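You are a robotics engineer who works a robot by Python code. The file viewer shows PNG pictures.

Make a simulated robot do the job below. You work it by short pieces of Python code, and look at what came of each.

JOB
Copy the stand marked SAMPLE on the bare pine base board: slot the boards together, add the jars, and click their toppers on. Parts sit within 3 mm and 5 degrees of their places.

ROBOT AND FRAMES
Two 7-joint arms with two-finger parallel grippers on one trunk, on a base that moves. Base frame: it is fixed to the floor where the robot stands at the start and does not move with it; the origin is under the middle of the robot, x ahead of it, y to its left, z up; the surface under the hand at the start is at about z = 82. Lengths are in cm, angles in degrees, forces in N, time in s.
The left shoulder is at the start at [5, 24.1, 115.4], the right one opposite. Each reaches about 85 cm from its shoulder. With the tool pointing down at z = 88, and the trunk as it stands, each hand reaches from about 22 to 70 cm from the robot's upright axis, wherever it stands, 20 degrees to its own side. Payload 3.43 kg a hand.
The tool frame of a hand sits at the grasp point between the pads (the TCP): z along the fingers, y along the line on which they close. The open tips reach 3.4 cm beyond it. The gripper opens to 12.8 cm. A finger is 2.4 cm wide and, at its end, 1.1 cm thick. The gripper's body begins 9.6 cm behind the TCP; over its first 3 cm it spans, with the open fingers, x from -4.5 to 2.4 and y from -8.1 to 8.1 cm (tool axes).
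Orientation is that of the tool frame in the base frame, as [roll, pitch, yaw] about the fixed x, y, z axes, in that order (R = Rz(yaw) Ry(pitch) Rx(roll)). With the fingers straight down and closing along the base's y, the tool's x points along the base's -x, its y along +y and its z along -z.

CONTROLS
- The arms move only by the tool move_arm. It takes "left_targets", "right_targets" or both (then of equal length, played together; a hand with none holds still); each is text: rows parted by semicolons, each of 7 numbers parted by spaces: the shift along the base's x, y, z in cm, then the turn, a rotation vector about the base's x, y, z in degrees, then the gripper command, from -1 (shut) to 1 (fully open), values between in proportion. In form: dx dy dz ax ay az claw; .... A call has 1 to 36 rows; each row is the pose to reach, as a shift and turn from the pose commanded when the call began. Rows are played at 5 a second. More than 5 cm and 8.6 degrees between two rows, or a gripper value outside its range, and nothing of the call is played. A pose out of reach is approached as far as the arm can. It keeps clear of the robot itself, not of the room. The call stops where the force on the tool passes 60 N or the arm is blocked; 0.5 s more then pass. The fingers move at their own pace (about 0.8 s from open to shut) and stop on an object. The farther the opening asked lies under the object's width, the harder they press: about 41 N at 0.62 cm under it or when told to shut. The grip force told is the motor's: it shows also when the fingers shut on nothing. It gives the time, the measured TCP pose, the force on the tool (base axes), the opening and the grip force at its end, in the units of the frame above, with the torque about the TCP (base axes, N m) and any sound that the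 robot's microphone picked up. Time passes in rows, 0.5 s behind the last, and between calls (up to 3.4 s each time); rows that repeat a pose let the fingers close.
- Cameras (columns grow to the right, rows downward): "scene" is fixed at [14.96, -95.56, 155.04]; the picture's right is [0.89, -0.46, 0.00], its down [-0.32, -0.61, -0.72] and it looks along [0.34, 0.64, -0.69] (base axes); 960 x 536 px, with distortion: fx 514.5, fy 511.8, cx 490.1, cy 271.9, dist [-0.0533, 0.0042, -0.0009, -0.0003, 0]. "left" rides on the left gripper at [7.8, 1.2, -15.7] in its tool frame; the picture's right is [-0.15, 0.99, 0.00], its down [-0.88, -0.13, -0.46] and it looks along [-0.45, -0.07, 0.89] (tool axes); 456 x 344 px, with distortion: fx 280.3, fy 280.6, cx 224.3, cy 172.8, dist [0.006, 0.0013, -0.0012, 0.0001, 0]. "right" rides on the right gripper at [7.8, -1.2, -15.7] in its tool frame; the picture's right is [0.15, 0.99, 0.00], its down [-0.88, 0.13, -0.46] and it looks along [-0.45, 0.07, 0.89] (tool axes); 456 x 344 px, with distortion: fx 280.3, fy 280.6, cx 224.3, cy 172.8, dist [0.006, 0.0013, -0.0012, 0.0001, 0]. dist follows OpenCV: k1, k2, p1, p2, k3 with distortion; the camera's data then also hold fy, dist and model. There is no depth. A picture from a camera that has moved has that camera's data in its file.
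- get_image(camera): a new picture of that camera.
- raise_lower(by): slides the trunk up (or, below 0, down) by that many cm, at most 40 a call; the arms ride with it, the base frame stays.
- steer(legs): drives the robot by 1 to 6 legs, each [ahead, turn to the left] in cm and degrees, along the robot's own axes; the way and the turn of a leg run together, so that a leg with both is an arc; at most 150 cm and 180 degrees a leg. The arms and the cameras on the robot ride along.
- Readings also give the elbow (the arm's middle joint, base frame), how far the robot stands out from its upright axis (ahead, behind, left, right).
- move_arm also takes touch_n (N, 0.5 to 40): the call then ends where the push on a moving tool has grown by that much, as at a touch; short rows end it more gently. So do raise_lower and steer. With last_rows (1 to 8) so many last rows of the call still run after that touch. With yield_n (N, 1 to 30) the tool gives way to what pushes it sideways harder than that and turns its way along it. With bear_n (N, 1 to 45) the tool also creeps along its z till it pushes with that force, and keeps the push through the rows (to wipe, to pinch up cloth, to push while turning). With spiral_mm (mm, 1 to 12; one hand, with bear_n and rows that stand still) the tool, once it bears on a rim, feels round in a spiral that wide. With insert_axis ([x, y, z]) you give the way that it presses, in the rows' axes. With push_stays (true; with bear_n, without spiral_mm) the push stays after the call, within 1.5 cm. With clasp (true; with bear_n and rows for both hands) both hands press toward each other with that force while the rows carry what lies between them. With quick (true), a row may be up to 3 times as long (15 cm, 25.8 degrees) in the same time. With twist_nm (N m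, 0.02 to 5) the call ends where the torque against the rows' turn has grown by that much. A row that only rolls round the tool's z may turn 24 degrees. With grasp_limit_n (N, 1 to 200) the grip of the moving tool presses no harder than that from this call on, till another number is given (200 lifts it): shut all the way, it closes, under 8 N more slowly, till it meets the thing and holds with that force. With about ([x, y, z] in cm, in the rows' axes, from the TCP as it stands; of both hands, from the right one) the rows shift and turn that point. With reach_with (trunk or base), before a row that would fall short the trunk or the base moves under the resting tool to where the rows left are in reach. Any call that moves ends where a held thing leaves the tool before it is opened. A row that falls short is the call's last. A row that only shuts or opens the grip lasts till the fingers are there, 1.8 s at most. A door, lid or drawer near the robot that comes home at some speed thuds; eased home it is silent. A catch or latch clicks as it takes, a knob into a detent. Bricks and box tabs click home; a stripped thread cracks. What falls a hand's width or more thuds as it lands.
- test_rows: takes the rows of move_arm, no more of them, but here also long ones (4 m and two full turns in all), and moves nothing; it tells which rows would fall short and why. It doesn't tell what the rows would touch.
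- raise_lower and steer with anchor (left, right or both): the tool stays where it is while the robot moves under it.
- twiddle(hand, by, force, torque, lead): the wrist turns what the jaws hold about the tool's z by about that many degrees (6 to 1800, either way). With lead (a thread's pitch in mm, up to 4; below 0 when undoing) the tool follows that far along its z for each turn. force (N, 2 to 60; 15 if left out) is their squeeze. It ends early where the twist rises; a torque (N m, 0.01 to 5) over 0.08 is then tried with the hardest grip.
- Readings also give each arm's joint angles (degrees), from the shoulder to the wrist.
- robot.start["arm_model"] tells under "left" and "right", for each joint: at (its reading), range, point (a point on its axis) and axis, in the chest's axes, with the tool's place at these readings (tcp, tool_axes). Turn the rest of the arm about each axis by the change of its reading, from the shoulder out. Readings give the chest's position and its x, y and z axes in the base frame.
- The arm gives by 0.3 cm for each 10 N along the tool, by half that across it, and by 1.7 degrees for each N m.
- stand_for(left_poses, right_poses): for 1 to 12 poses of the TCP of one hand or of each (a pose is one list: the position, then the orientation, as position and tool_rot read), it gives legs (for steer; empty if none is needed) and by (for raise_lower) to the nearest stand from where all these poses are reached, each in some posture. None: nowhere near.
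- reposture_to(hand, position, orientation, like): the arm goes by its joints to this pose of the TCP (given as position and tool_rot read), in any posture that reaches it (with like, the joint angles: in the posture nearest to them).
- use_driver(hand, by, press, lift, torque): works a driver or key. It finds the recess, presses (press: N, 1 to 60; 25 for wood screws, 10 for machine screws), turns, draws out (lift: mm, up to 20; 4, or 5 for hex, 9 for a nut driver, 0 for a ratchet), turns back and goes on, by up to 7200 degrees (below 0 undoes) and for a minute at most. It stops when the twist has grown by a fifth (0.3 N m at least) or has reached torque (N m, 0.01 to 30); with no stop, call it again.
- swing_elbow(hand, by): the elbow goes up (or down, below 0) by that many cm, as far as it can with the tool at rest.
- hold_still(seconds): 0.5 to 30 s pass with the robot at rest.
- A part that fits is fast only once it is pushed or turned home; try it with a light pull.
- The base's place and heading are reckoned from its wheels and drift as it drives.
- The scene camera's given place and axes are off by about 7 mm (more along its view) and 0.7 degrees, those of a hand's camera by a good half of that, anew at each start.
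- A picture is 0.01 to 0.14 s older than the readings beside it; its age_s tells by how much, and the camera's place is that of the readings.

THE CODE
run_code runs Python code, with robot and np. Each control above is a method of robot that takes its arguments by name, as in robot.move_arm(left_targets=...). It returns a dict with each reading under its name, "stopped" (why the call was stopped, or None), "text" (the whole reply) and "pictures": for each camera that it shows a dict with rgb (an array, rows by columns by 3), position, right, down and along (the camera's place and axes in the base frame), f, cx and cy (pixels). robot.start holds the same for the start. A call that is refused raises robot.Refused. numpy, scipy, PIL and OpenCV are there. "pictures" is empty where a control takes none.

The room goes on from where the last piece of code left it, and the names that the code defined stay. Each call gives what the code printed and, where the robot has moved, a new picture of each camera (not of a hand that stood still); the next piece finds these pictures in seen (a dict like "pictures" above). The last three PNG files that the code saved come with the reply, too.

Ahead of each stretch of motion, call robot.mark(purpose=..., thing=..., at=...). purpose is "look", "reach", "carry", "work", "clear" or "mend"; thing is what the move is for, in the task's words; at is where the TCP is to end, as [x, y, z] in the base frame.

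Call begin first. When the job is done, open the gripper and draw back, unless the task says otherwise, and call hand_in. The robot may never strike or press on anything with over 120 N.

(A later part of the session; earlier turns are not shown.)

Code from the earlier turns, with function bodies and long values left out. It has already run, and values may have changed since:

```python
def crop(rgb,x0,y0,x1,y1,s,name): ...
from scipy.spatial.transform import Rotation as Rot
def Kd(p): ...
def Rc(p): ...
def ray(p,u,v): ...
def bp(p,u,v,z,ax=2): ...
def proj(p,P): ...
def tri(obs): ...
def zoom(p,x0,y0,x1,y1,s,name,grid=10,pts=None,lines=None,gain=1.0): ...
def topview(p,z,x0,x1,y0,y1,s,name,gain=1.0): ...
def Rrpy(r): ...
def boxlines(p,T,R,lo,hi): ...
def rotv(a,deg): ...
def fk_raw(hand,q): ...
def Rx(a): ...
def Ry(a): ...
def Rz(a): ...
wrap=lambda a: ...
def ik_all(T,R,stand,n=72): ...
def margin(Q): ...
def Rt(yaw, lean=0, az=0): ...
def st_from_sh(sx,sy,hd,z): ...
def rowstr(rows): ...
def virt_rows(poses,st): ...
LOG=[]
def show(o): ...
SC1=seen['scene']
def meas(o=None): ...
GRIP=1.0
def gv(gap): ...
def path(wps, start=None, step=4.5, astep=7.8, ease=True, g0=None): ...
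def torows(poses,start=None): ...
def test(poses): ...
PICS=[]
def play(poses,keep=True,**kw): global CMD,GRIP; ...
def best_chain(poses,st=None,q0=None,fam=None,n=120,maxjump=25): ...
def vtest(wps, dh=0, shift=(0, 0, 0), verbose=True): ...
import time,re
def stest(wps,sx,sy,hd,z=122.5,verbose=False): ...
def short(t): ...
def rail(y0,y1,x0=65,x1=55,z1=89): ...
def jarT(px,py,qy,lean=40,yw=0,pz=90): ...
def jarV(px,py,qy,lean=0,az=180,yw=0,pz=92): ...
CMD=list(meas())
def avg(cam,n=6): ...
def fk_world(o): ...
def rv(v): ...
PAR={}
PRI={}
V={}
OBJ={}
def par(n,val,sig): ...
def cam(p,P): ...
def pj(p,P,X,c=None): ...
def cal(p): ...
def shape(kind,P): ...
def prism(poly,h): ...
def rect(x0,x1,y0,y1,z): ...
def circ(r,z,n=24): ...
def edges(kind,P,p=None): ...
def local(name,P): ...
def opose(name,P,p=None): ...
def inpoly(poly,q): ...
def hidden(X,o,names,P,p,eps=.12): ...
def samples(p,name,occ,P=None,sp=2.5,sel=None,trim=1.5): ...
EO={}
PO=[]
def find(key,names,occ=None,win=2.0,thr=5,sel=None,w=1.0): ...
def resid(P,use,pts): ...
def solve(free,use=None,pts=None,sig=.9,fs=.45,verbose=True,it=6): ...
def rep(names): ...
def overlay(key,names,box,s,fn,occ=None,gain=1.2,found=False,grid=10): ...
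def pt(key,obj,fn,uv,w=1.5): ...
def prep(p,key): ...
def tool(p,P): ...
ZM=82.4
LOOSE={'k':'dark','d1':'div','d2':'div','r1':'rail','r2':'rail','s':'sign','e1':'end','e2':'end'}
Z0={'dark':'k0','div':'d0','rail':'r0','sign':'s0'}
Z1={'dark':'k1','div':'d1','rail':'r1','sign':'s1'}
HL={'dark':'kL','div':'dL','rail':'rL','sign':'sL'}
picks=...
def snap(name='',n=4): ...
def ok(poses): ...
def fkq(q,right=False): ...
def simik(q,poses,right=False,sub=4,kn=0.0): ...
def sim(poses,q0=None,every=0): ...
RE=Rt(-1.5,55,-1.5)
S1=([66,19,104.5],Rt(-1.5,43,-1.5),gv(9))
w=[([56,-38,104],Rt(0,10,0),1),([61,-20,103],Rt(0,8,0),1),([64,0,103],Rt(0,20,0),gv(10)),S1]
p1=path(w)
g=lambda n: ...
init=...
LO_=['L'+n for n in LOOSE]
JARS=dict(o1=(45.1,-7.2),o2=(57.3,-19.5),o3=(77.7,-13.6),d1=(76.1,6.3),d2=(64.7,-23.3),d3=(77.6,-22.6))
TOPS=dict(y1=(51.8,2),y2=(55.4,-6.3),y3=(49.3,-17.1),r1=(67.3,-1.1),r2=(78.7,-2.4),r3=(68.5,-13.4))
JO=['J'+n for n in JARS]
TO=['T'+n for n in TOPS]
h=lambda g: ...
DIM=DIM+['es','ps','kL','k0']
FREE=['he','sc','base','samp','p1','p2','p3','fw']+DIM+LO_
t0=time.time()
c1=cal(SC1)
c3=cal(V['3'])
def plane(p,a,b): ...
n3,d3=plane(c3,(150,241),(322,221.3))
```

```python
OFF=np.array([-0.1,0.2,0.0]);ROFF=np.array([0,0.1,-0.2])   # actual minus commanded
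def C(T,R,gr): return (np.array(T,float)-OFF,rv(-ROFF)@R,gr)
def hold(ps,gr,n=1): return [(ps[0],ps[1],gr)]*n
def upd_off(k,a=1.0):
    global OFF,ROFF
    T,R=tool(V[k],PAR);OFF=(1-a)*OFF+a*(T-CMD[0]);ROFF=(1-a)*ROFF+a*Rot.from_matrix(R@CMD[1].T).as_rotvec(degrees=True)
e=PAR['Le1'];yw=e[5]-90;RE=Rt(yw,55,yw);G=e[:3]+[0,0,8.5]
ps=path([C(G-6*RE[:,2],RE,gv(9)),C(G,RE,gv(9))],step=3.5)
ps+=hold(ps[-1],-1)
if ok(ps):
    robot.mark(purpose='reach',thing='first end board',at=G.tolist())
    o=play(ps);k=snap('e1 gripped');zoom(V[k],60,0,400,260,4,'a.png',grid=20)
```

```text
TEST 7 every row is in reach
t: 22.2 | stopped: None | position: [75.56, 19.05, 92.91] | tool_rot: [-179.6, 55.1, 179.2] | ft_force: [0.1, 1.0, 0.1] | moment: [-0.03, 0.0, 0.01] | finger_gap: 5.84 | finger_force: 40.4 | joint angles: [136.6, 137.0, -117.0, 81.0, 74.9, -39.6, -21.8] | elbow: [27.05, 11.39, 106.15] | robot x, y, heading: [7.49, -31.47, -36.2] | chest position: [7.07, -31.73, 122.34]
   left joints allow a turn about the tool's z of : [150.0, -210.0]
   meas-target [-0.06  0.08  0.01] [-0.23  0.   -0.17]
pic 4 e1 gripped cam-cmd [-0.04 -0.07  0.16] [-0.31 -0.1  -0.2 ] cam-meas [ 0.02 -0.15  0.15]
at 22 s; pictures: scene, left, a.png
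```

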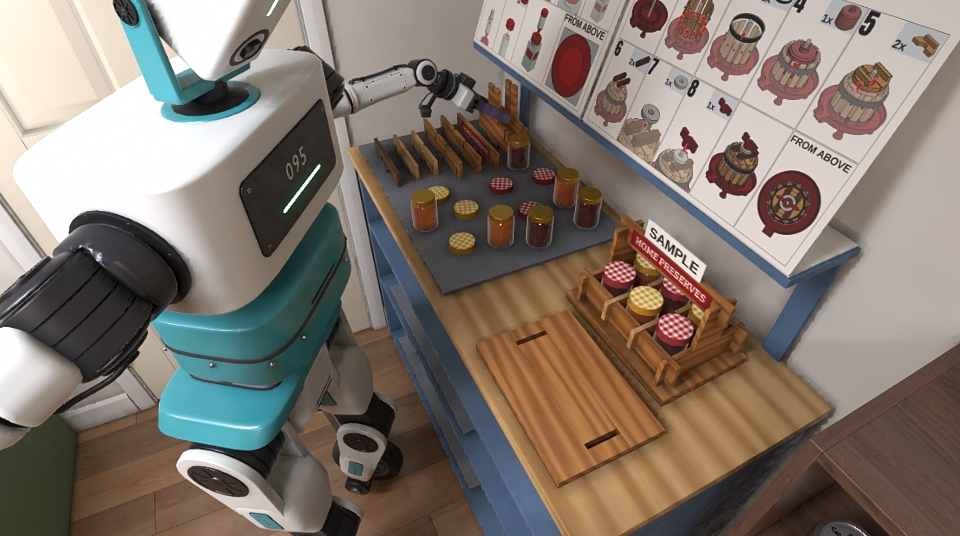

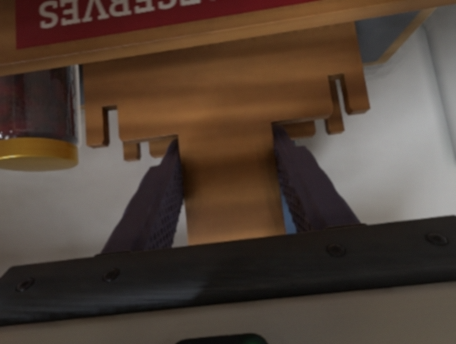

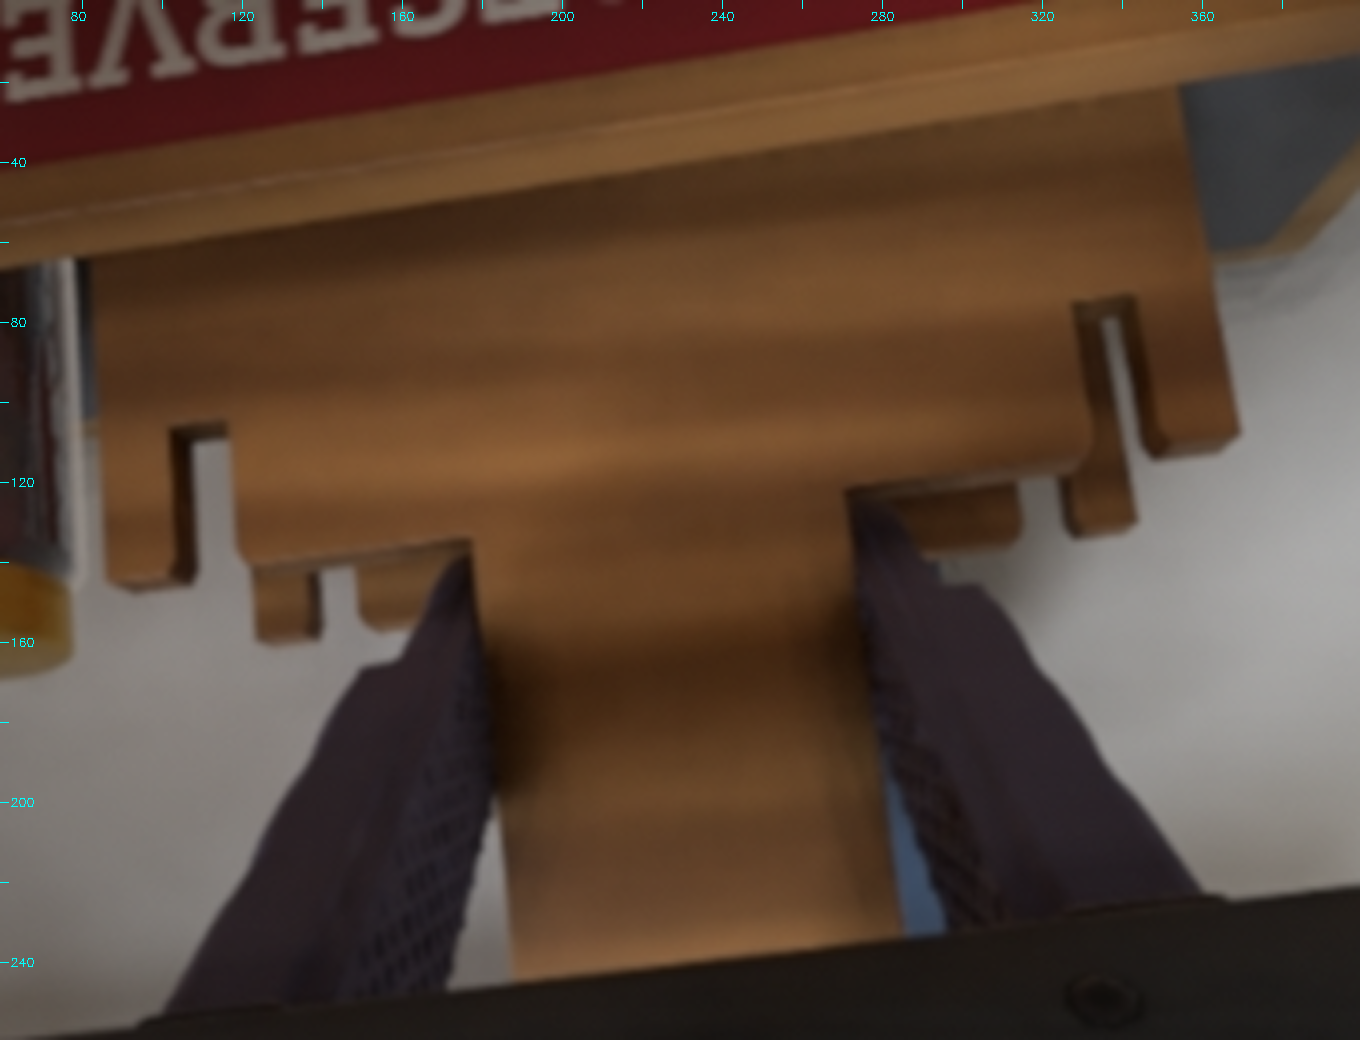

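```python
def fuse(p,o):
    Tf,Rf=fk_world(o);Tm,Rm=meas(o)
    p['Tcam'],p['Rcam']=p['Tn'],p['Rn']
    p['Tn']=(p['Tn']+Tm+Tf)/3;p['Rn']=Rot.from_matrix([p['Rn'],Rm,Rf]).mean().as_matrix();p['o']=o
    return (p['Tcam']-p['Tn']).round(2),(Tm-p['Tn']).round(2),(Tf-p['Tn']).round(2)
for k in '1234':
    o=[o for o in LOG if np.allclose(o['left_position'],V[k]['T'])][-1];print(k,fuse(V[k],o),'vs cmd',(V[k]['Tn']-V[k]['cmd'][0]).round(2))
def snap(name='',n=4):
    p=avg('left',n);p['name']=name;p['T'],p['R']=meas();p['cmd']=[CMD[0].copy(),CMD[1].copy()];p['gap']=last['left_finger_gap'];p['q']=last['left_joint angles']
    PICS.append(p);k=str(len(PICS)-1);prep(p,k);fuse(p,last)
    print('pic',k,name,'est-cmd',(p['Tn']-CMD[0]).round(2),Rot.from_matrix(p['Rn']@CMD[1].T).as_rotvec(degrees=True).round(2));return k
def slot_pose(n,P=None):
    P=P or PAR;q=P['base'];R=rv([q[3],q[4],0])@rv([0,0,q[5]]);t,r=local(n,P);return q[:3]+R@t,R@r
OFF=np.array([-0.05,0.1,-0.05]);ROFF=np.array([-.1,0,-.1])
L=lambda a,l=55:Rt(a,l,a)
Tm,Rm=slot_pose('eF');yb=PAR['base'][5];RP=L(yb-90);PRE=Tm+[0,0,8.5+1.1+1.1]
T0,R0=CMD
ps=path([(T0+[0,0,1.5],R0,-1),(T0+[0,0,5.7],R0,-1)],step=2.5,ease=False)
ps+=path([([68,18.5,99.3],R0,-1),([65,11,101.5],L(-15),-1),([62,-6,102],L(-55),-1),([55,-25,102],L(-85),-1),([50,-43,100],RP,-1),(PRE+[0,3,1.5],RP,-1),C(PRE,RP,-1)],start=ps[-1][:2])
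sim(ps)
if ok(ps):
    robot.mark(purpose='carry',thing='first end board',at=(Tm+[0,0,8.5]).tolist())
    o=play(ps);k=snap('e1 above mortise');zoom(V[k],60,0,400,260,4,'a.png',grid=20)
```

```text
1 (array([-0.09, -0.03, -0.01]), array([-0.  ,  0.  , -0.01]), array([0.09, 0.03, 0.02])) vs cmd [ 0.   -0.    0.01]
2 (array([0.06, 0.01, 0.06]), array([-0.11,  0.  , -0.1 ]), array([ 0.05, -0.01,  0.04])) vs cmd [-0.01  0.14 -0.14]
3 (array([-0.06, -0.11,  0.01]), array([ 0.03, -0.  , -0.08]), array([0.02, 0.11, 0.06])) vs cmd [-0.08  0.34  0.01]
4 (array([ 0.03, -0.07,  0.1 ]), array([ 0.02,  0.08, -0.05]), array([-0.05, -0.01, -0.05])) vs cmd [-0.07 -0.    0.06]
SIM n 28 err 0.0 margins [ 36.   0.  30.   8.  41.  64. 112.] end [  78.   28. -101.   95.   46.  -24.   39.] elbow xmax 56.0 zmin 107.0 maxstep 21.0
TEST 28 every row is in reach
t: 29.0 | stopped: None | position: [48.94, -68.8, 94.28] | tool_rot: [-179.9, 55.0, 88.8] | ft_force: [0.6, 0.9, -1.6] | moment: [0.02, -0.03, 0.0] | finger_gap: 5.84 | finger_force: 40.7 | joint angles: [80.2, 27.5, -103.3, 94.8, 46.7, -22.5, 39.3] | elbow: [55.48, -21.57, 116.8] | robot x, y, heading: [7.49, -31.47, -36.2] | chest position: [7.14, -31.72, 122.22]
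   left joints allow a turn about the tool's z of : [330.0, -210.0]
   meas-target [ 0.21  0.05 -0.14] [-0.1   0.06 -0.17]
pic 5 e1 above mortise est-cmd [ 0.19  0.07 -0.13] [-0.    0.06 -0.19]
at 29 s; pictures: scene, left, a.png
```

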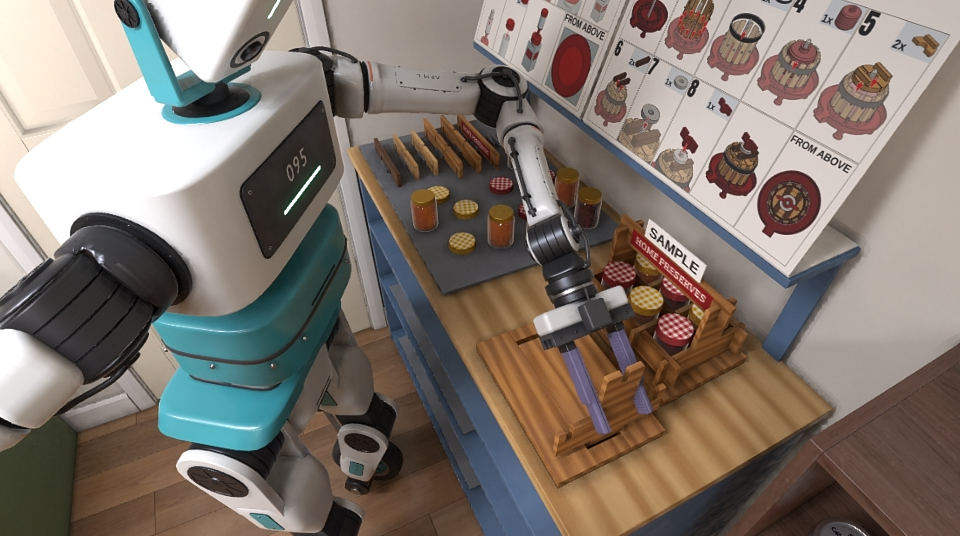

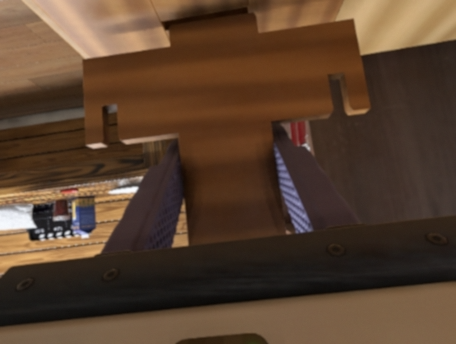

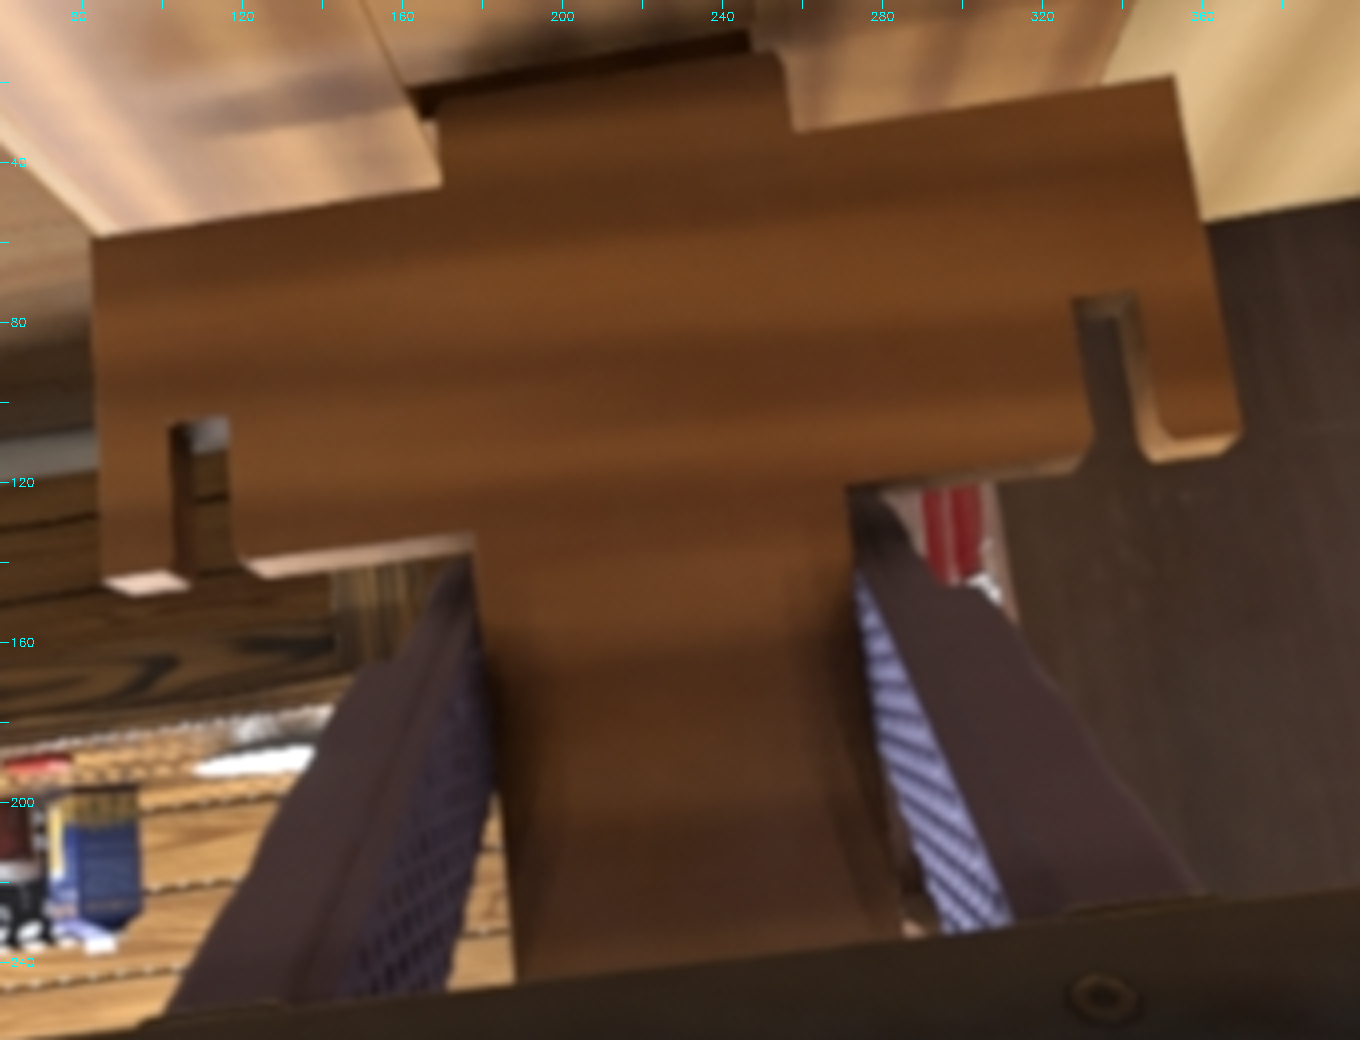

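```python
def tool(p,P):
    if not p['hand']: p=V[p['twin']]
    d=P['p'+p['key']];return p['Tn']+d[:3],rv(d[3:])@p['Rn']
def ssnap(k,n=4):
    p=avg('scene',n);p['twin']=k;p['gap']=V[k]['gap'];prep(p,'s'+k);return 's'+k
_hid=hidden
def hidden(X,o,names,P,p,eps=.12):
    H=_hid(X,o,names,P,p,eps)
    if not p['hand'] and 'twin' in p:
        if 'fing' not in names: H|=_hid(X,o,['fing'],P,p,eps)
        T,R=tool(p,P);x=(X-T)@R;d=(o-X)@R;d/=np.linalg.norm(d,axis=1)[:,None]
        for lo,hi in(([-4.6,-6.6,-15],[2.6,6.6,-8.8]),([-4.5,-4.5,-29],[4.5,4.5,-15]),([4,-1.5,-19],[10,3.5,-14])):
            t0=(np.array(lo)-x)/(d+1e-12);t1=(np.array(hi)-x)/(d+1e-12);H|=np.maximum(t0,t1).min(1)>np.maximum(np.minimum(t0,t1).max(1),0)
        q=fkq(V[p['twin']]['q'])[3]
        for a,b in((q[5],q[3]),(q[3],q[1])):
            for s in np.linspace(0,1,10):
                c=a+(b-a)*s;dw=o-X;dw/=np.linalg.norm(dw,axis=1)[:,None];H|=np.linalg.norm(np.cross(c-X,dw),axis=1)<5.8
    return H
def held(name,kind,k,T,R,sig=(.3,.3,.3,1.5,1.5,1.5)):
    Tt,Rt_=tool(V[k],PAR);par(name,np.zeros(6),sig);OBJ[name]=dict(kind=kind,mode='held',pose=name,T0=Rt_.T@(T-Tt),R0=Rt_.T@R)
held('He1','end','4',*opose('Le1',PAR))
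s5=ssnap('5');par('td',1.1,.5);par('tl',2.9,.3);par('sw',.45,.1)
DIM=list(dict.fromkeys(DIM+['td','tl','sw']))
rest=[n for n in LO_ if n!='Le1']
FREE=['he','sc','base','samp','p1','p2','p3','p4','p5','fw','He1']+DIM+LO_
for win in(3,2,1.2):
    find('4',['He1','Le2','Ls'],occ=['He1']+rest+JO,win=win,thr=4);find('5',['He1','base'],win=win);find(s5,['He1','base'],win=min(win,2))
    solve(FREE,it=4)
rep([n for n in FREE if n not in('Lk','Ld1','Ld2','Lr1','Lr2')])
def gap(hn,slot,k):
    T,R=opose(hn,PAR,V[k]);Ts,Rs=slot_pose(slot)
    if (R[:,0]@Rs[:,0])<0: Rs=Rs@Rz(180)
    print('held-slot',(T-Ts).round(3),'rot',Rot.from_matrix(R@Rs.T).as_rotvec(degrees=True).round(2));return T,R,Ts,Rs
gap('He1','eF','5')
overlay('5',['He1','base'],(60,0,400,200),4,'a.png');overlay(s5,['He1','base'],(520,340,690,500),7,'b.png')
```

```text
n 5502 median|r| 0.139
n 5761 median|r| 0.139
n 5762 median|r| 0.134
he [-0.129 -0.339 -0.12  -0.135  0.264  0.046] ± [0.07 0.03 0.07 0.07 0.09 0.07]
sc [ 0.948 -0.211 -0.705  0.577 -0.406  0.721] ± [0.14 0.1  0.17 0.07 0.1  0.05]
base [ 48.888 -57.86   83.466   0.     -0.     -1.292] ± [0.05 0.05 0.1  0.01 0.01 0.07]
samp [ 70.754 -53.811  83.423  -0.      0.      0.402] ± [0.07 0.05 0.11 0.01 0.01 0.08]
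p1 [ 0.024  0.001  0.027 -0.006 -0.033  0.018] ± [0.04 0.04 0.04 0.05 0.05 0.05]
p2 [-0.033 -0.011 -0.018 -0.     0.03  -0.011] ± [0.04 0.04 0.04 0.05 0.05 0.05]
p3 [-0.001 -0.023 -0.016 -0.015 -0.013 -0.015] ± [0.04 0.04 0.04 0.05 0.06 0.05]
p4 [ 0.009  0.03  -0.003  0.002  0.018  0.012] ± [0.04 0.04 0.04 0.05 0.06 0.06]
p5 [ 0.007  0.011 -0.002  0.008 -0.003 -0.004] ± [0.04 0.04 0.04 0.06 0.06 0.06]
fw [0.988 3.364 0.037] ± [0.07 0.07 0.02]
He1 [-0.15  -0.091 -0.002  0.204 -0.317 -0.506] ± [0.01 0.06 0.08 0.15 0.06 0.1 ]
Ls [70.522 19.447 71.595 -0.009 -0.395 88.595] ± [0.13 0.08 0.12 0.09 0.33 0.15]
Le1 [75.537 19.215 84.413  0.005  0.31  88.684] ± [0.08 0.04 0.09 0.08 0.22 0.22]
Le2 [80.762 19.102 84.326  0.011 -0.227 88.168] ± [0.09 0.04 0.09 0.08 0.32 0.33]
t=0.909±0.01 BL=14.053±0.03 BW=9.552±0.02 BH=1.790±0.03 a=10.992±0.02 ml=2.975±0.03 mw=0.461±0.01 eL=8.977±0.03 eh=5.968±0.02 pw=2.926±0.01 ph=14.984±0.05 b=7.305±0.02 rL=13.038±0.05 r0=1.328±0.04 r1=6.114±0.04 c=3.672±0.01 dL=8.975±0.05 d0=1.875±0.11 d1=6.085±0.05 sL=13.029±0.05 s0=11.645±0.04 s1=15.837±0.05 jx=3.658±0.02 jy=7.319±0.02 tz=8.402±0.03 tr=2.816±0.01 es=3.487±0.02 ps=12.978±0.07 kL=10.124±0.38 k0=2.378±0.34 td=1.537±0.02 tl=2.918±0.02 sw=0.508±0.01 
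held-slot [0.373 0.056 2.264] rot [ 0.45 -0.52 -0.53]
at 29 s; pictures: a.png, b.png
```

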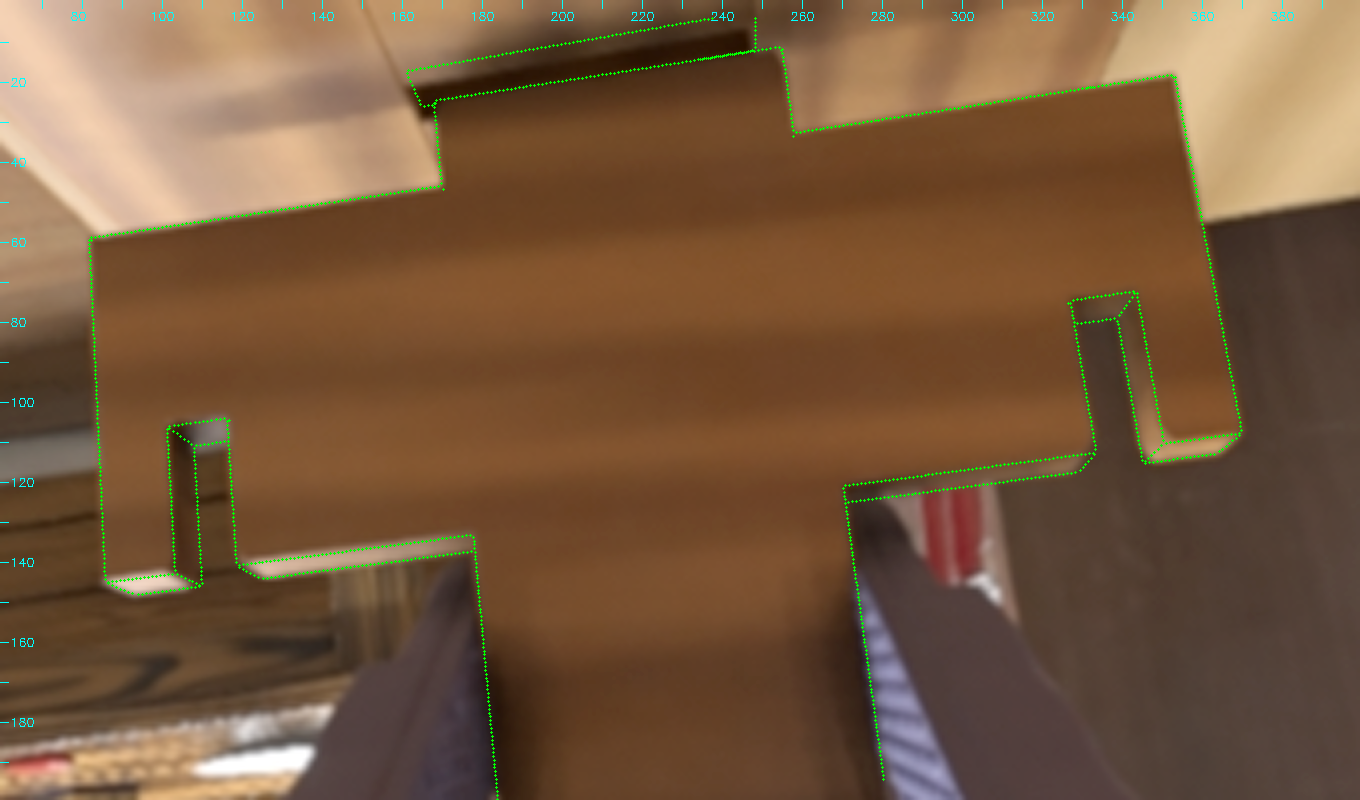

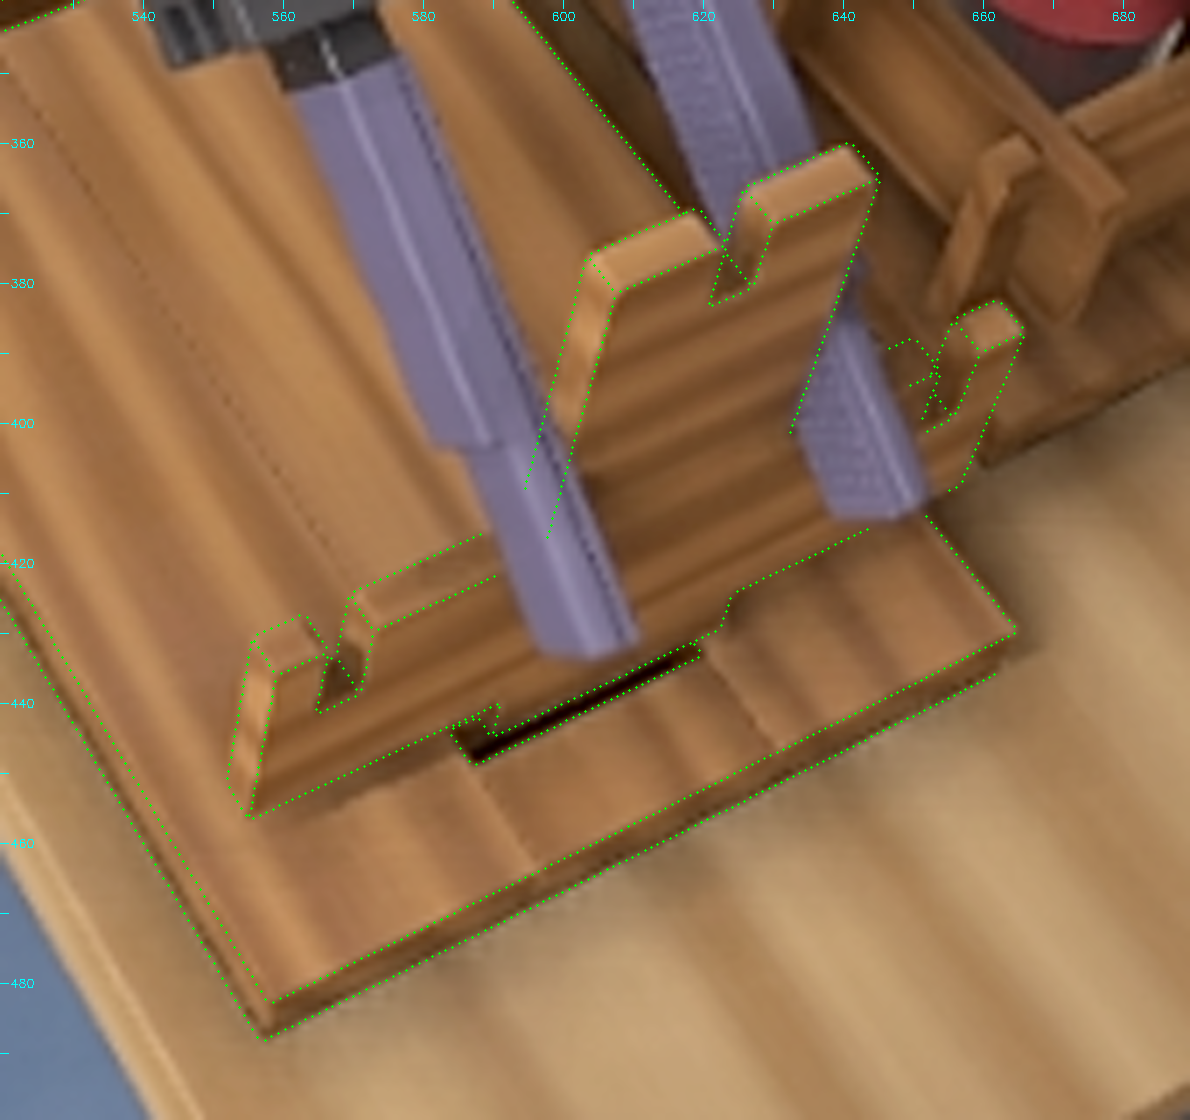

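```python
zoom(V['5'],140,0,280,60,10,'a.png',gain=1.8,grid=5);zoom(V[s5],570,415,640,460,14,'b.png',gain=1.5,grid=5)
```

```text
at 29 s; pictures: a.png, b.png
```

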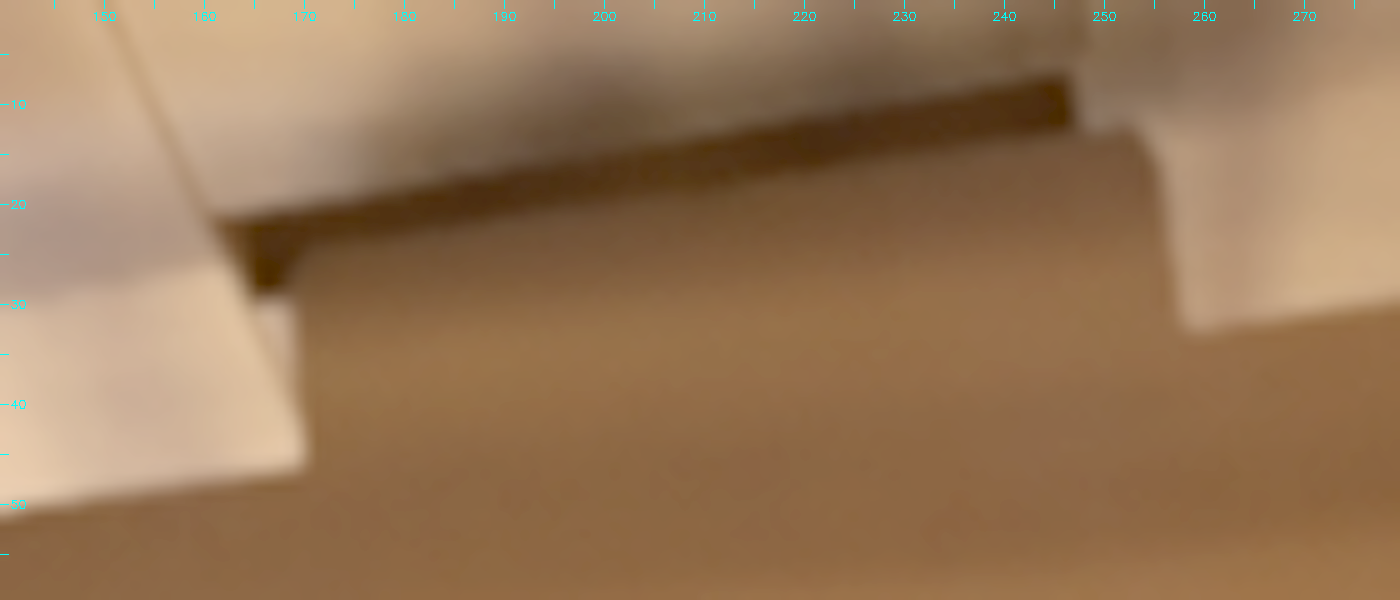

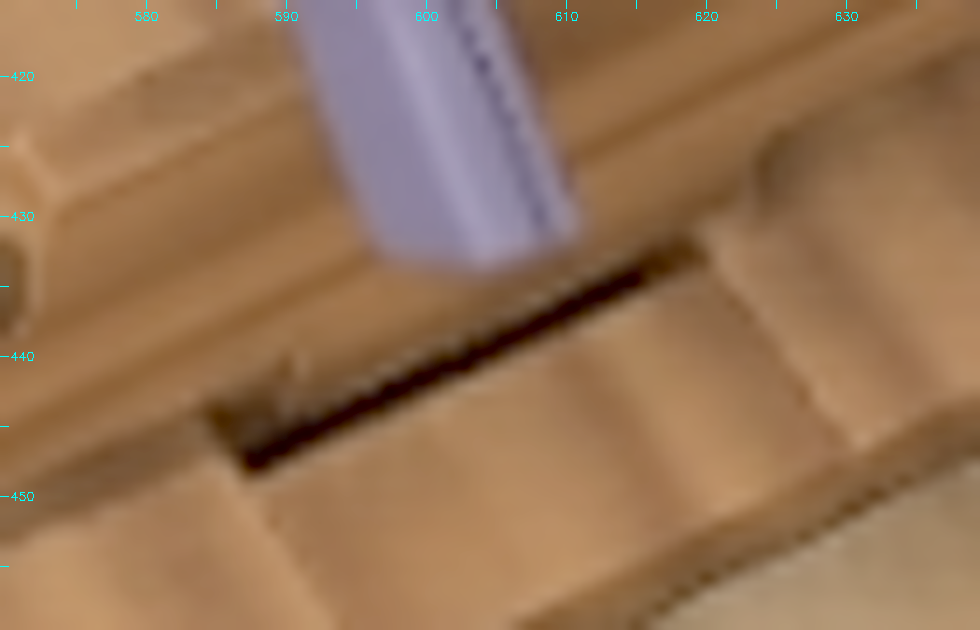

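```python
PO.clear();EO.pop(('5','base'))
pt('5','base',lambda g:[-g('ml'),-g('a')+g('mw'),0],(160.5,21.4),5);pt('5','base',lambda g:[g('ml'),-g('a')+g('mw'),0],(246.8,6.6),5);pt('5','base',lambda g:[-g('ml'),-g('a')-g('mw'),0],(164.3,29.6),3)
solve(FREE,fs=0,it=3);rep(['base','he']);PO.clear()
for win in(1.5,1.2):
    find('4',['He1','Le2','Ls'],occ=['He1']+rest+JO,win=win,thr=4);find('5',['He1','base'],win=win);find(s5,['He1','base'],win=win)
    solve(FREE,it=4)
rep([n for n in FREE if n not in('Lk','Ld1','Ld2','Lr1','Lr2')])
gap('He1','eF','5')
overlay('5',['He1','base'],(60,0,400,100),4,'a.png');overlay(s5,['He1','base'],(520,340,690,500),7,'b.png')
```

```text
n 5751 median|r| 0.14
base [ 48.776 -57.857  83.664  -0.     -0.     -1.297] ± [0.04 0.05 0.09 0.01 0.01 0.06]
he [-0.097 -0.33  -0.206 -0.112  0.28   0.043] ± [0.07 0.03 0.07 0.06 0.08 0.06]
n 5821 median|r| 0.135
n 5795 median|r| 0.134
he [-0.09  -0.325 -0.194 -0.089  0.256  0.044] ± [0.07 0.03 0.07 0.07 0.09 0.06]
sc [ 0.938 -0.087 -0.665  0.546 -0.401  0.725] ± [0.14 0.1  0.16 0.07 0.1  0.05]
base [ 48.783 -57.87   83.668  -0.     -0.     -1.28 ] ± [0.04 0.05 0.1  0.01 0.01 0.06]
samp [ 70.605 -53.823  83.601  -0.001   0.      0.428] ± [0.07 0.05 0.1  0.01 0.01 0.07]
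p1 [ 0.012 -0.02   0.016 -0.023 -0.018  0.012] ± [0.04 0.04 0.04 0.05 0.05 0.05]
p2 [-0.028 -0.009  0.02  -0.     0.02   0.   ] ± [0.04 0.04 0.04 0.05 0.05 0.05]
p3 [ 0.001 -0.021 -0.023 -0.009 -0.011 -0.013] ± [0.04 0.04 0.04 0.05 0.06 0.05]
p4 [0.015 0.027 0.008 0.003 0.017 0.01 ] ± [0.04 0.04 0.04 0.05 0.06 0.06]
p5 [ 0.006  0.031 -0.036  0.015 -0.001 -0.002] ± [0.04 0.04 0.04 0.06 0.06 0.06]
fw [0.964 3.324 0.045] ± [0.07 0.08 0.02]
He1 [-0.152 -0.006  0.013  0.15  -0.293 -0.539] ± [0.01 0.06 0.08 0.15 0.06 0.1 ]
Ls [70.452 19.402 71.644 -0.009 -0.398 88.596] ± [0.13 0.08 0.12 0.09 0.34 0.15]
Le1 [75.458 19.209 84.442 -0.005  0.315 88.662] ± [0.08 0.04 0.09 0.08 0.22 0.22]
Le2 [80.679 19.094 84.356  0.004 -0.211 88.171] ± [0.09 0.04 0.09 0.08 0.32 0.33]
t=0.909±0.01 BL=14.015±0.03 BW=9.527±0.02 BH=1.785±0.03 a=10.961±0.02 ml=2.966±0.03 mw=0.458±0.01 eL=8.975±0.03 eh=5.966±0.02 pw=2.924±0.01 ph=14.980±0.05 b=7.302±0.02 rL=13.004±0.05 r0=1.349±0.04 r1=6.117±0.04 c=3.662±0.01 dL=8.959±0.05 d0=1.883±0.11 d1=6.082±0.05 sL=12.996±0.05 s0=11.623±0.04 s1=15.806±0.05 jx=3.649±0.02 jy=7.300±0.02 tz=8.387±0.03 tr=2.809±0.01 es=3.483±0.02 ps=12.975±0.07 kL=10.116±0.38 k0=2.384±0.34 td=1.537±0.02 tl=2.918±0.02 sw=0.508±0.01 
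held-slot [0.473 0.141 2.044] rot [ 0.41 -0.49 -0.57]
at 29 s; pictures: a.png, b.png
```

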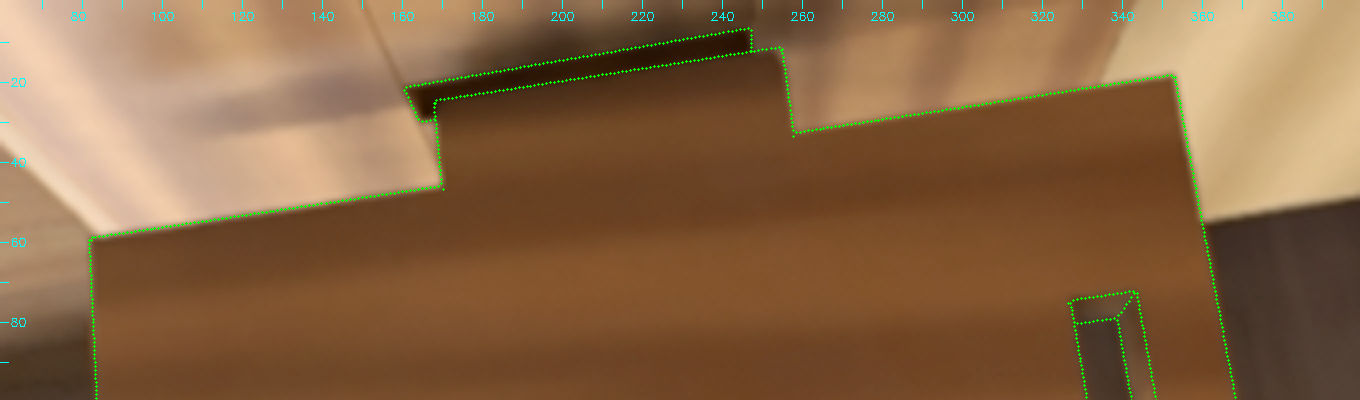

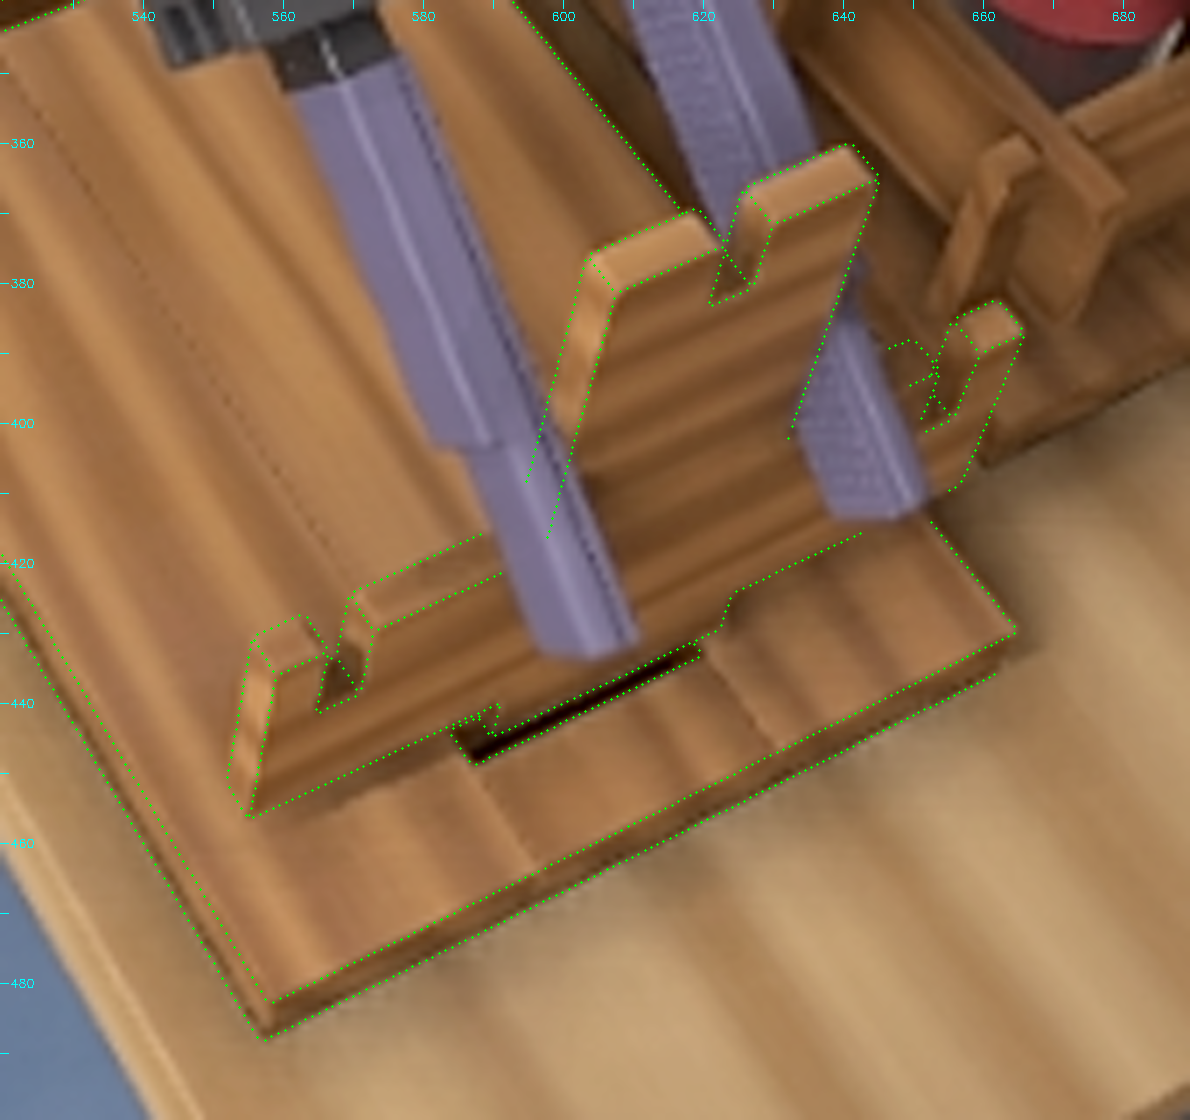

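```python
def corr(hn,slot,k,dz,bias=(0,0,0),rot=1.0):
    T,R,Ts,Rs=gap(hn,slot,k);Tt,Rt_=tool(V[k],PAR);dR=rv(rot*Rot.from_matrix(Rs@R.T).as_rotvec(degrees=True))
    Tn=Ts+[0,0,dz]+np.array(bias)+dR@(Tt-T)
    return (CMD[0]+(Tn-Tt),dR@CMD[1],GRIP)
def refit(k,hn,others,wins=(1.5,1.2),extra=(),scene=True,rob=True):
    sk=ssnap(k) if scene and 's'+k not in V else 's'+k
    for win in wins:
        find(k,[hn]+others,win=win)
        if scene: find(sk,[hn]+others,win=win)
        use=[u for u in EO if u[0] in(k,sk) or u[1]==hn]
        solve(['p'+k,hn]+list(extra),use=use,pts=PO,it=4,verbose=win==wins[-1])
    rep(['p'+k,hn]+list(extra));return sk
ps=path([corr('He1','eF','5',1.85)],step=.3)
o=play(ps);k=snap('e1 lined up');PRI['p'+k]=(np.zeros(6),np.array([.08]*3+[.08]*3));sk=refit(k,'He1',['base'],wins=(2,1.2));gap('He1','eF',k)
overlay(k,['He1','base'],(140,0,280,60),9,'a.png',gain=1.6);overlay(sk,['He1','base'],(545,400,670,480),10,'b.png')
```

```text
held-slot [0.473 0.141 2.044] rot [ 0.41 -0.49 -0.57]
t: 30.4 | stopped: None | position: [48.34, -68.99, 94.14] | tool_rot: [-179.5, 55.3, 89.5] | ft_force: [0.5, -0.9, 0.4] | moment: [-0.03, 0.01, -0.02] | finger_gap: 5.84 | finger_force: 40.9 | joint angles: [78.4, 27.4, -101.5, 95.5, 43.9, -24.0, 41.0] | elbow: [55.03, -21.48, 116.16] | robot x, y, heading: [7.49, -31.47, -36.2] | chest position: [7.14, -31.72, 122.22]
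   left joints allow a turn about the tool's z of : [330.0, -200.0]
   meas-target [ 0.01 -0.06 -0.09] [ 0.01 -0.2  -0.37]
pic 6 e1 lined up est-cmd [ 0.03 -0.01 -0.01] [ 0.02 -0.24 -0.3 ]
n 1776 median|r| 0.146
p6 [ 0.066  0.023  0.003  0.015 -0.004  0.004] ± [0.02 0.02 0.02 0.07 0.07 0.07]
He1 [-0.151 -0.007  0.011  0.103 -0.277 -0.571] ± [0.   0.01 0.   0.07 0.03 0.06]
held-slot [-0.063 -0.084  2.005] rot [-0.03 -0.28 -0.13]
at 30 s; pictures: scene, left, a.png, b.png
```

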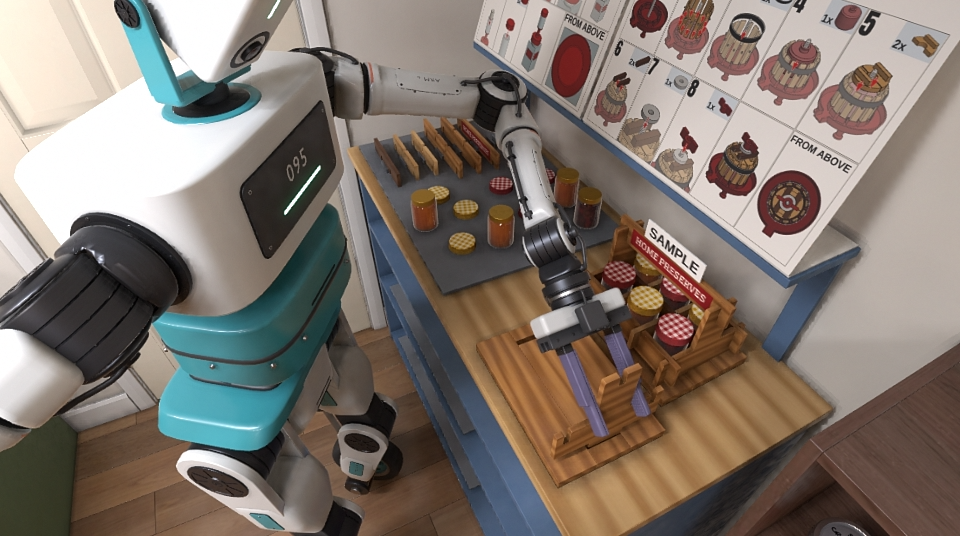

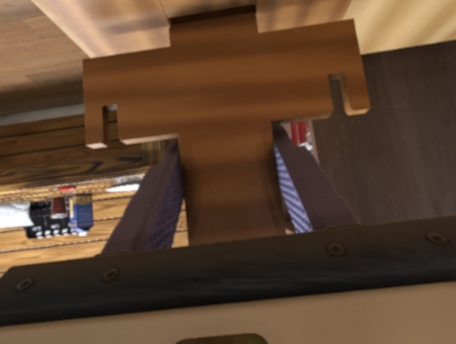

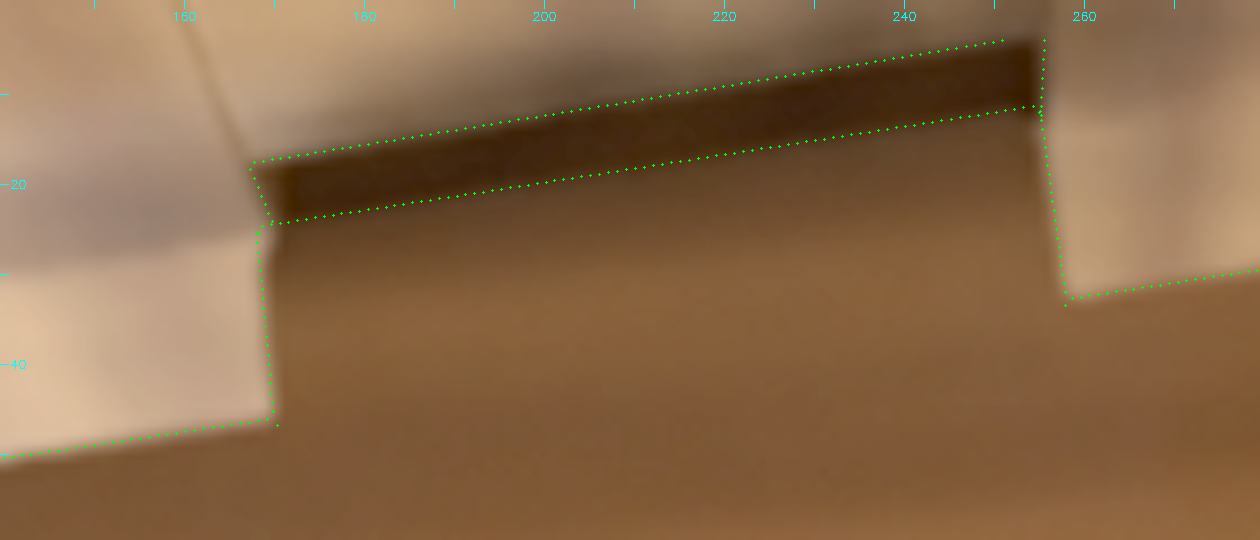

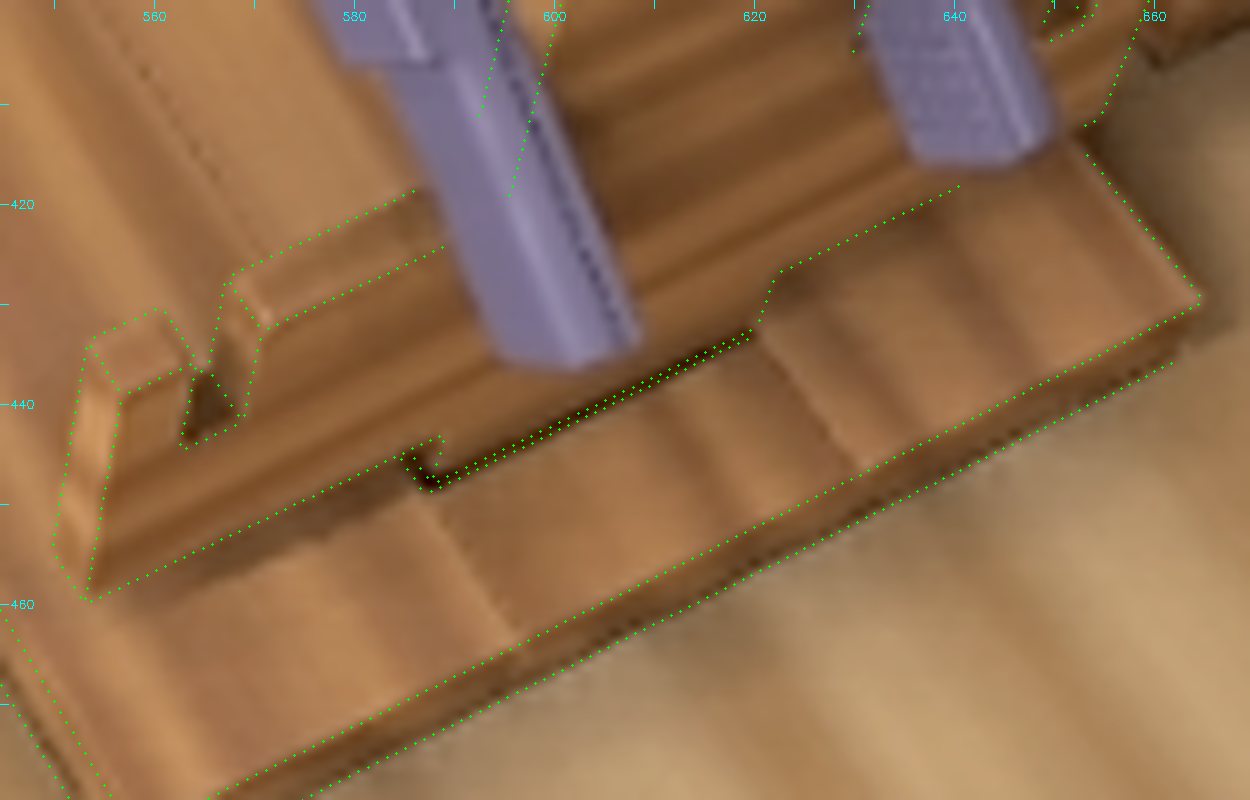

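```python
def descend(dist,touch,shift=(0,0,0),dR=None,step=.3,**kw):
    T0,R0=CMD;n=int(np.ceil(dist/step));R1=R0 if dR is None else dR@R0
    ps=[(T0+np.array(shift)+[0,0,-dist*(i+1)/n],R1,GRIP) for i in range(n)]
    z0=last['left_position'][2];o=play(ps,touch_n=touch,**kw);print('   sank',round(z0-o['left_position'][2],2));return o
robot.mark(purpose='work',thing='first end board: tab into the far mortise',at=[48.4,-68.9,92.1])
o=descend(2.5,10,(0.05,0.07,0));k=snap('e1 in');zoom(V[k],60,0,400,200,4,'a.png',grid=20,gain=1.3)
```

```text
t: 32.5 | stopped: None | position: [48.48, -68.83, 92.22] | tool_rot: [-179.0, 55.5, 90.1] | ft_force: [2.4, 0.8, 9.4] | moment: [0.17, 0.14, -0.19] | finger_gap: 5.84 | finger_force: 40.7 | joint angles: [75.3, 27.1, -101.0, 93.5, 41.6, -22.4, 40.8] | elbow: [54.95, -21.25, 114.53] | robot x, y, heading: [7.49, -31.47, -36.2] | chest position: [7.1, -31.64, 122.18]
   left joints allow a turn about the tool's z of : [330.0, -210.0]
   meas-target [0.1  0.03 0.49] [-0.19  0.08 -0.18]
   sank 1.92
pic 7 e1 in est-cmd [0.09 0.04 0.51] [-0.18  0.05 -0.19]
at 33 s; pictures: scene, left, a.png
```

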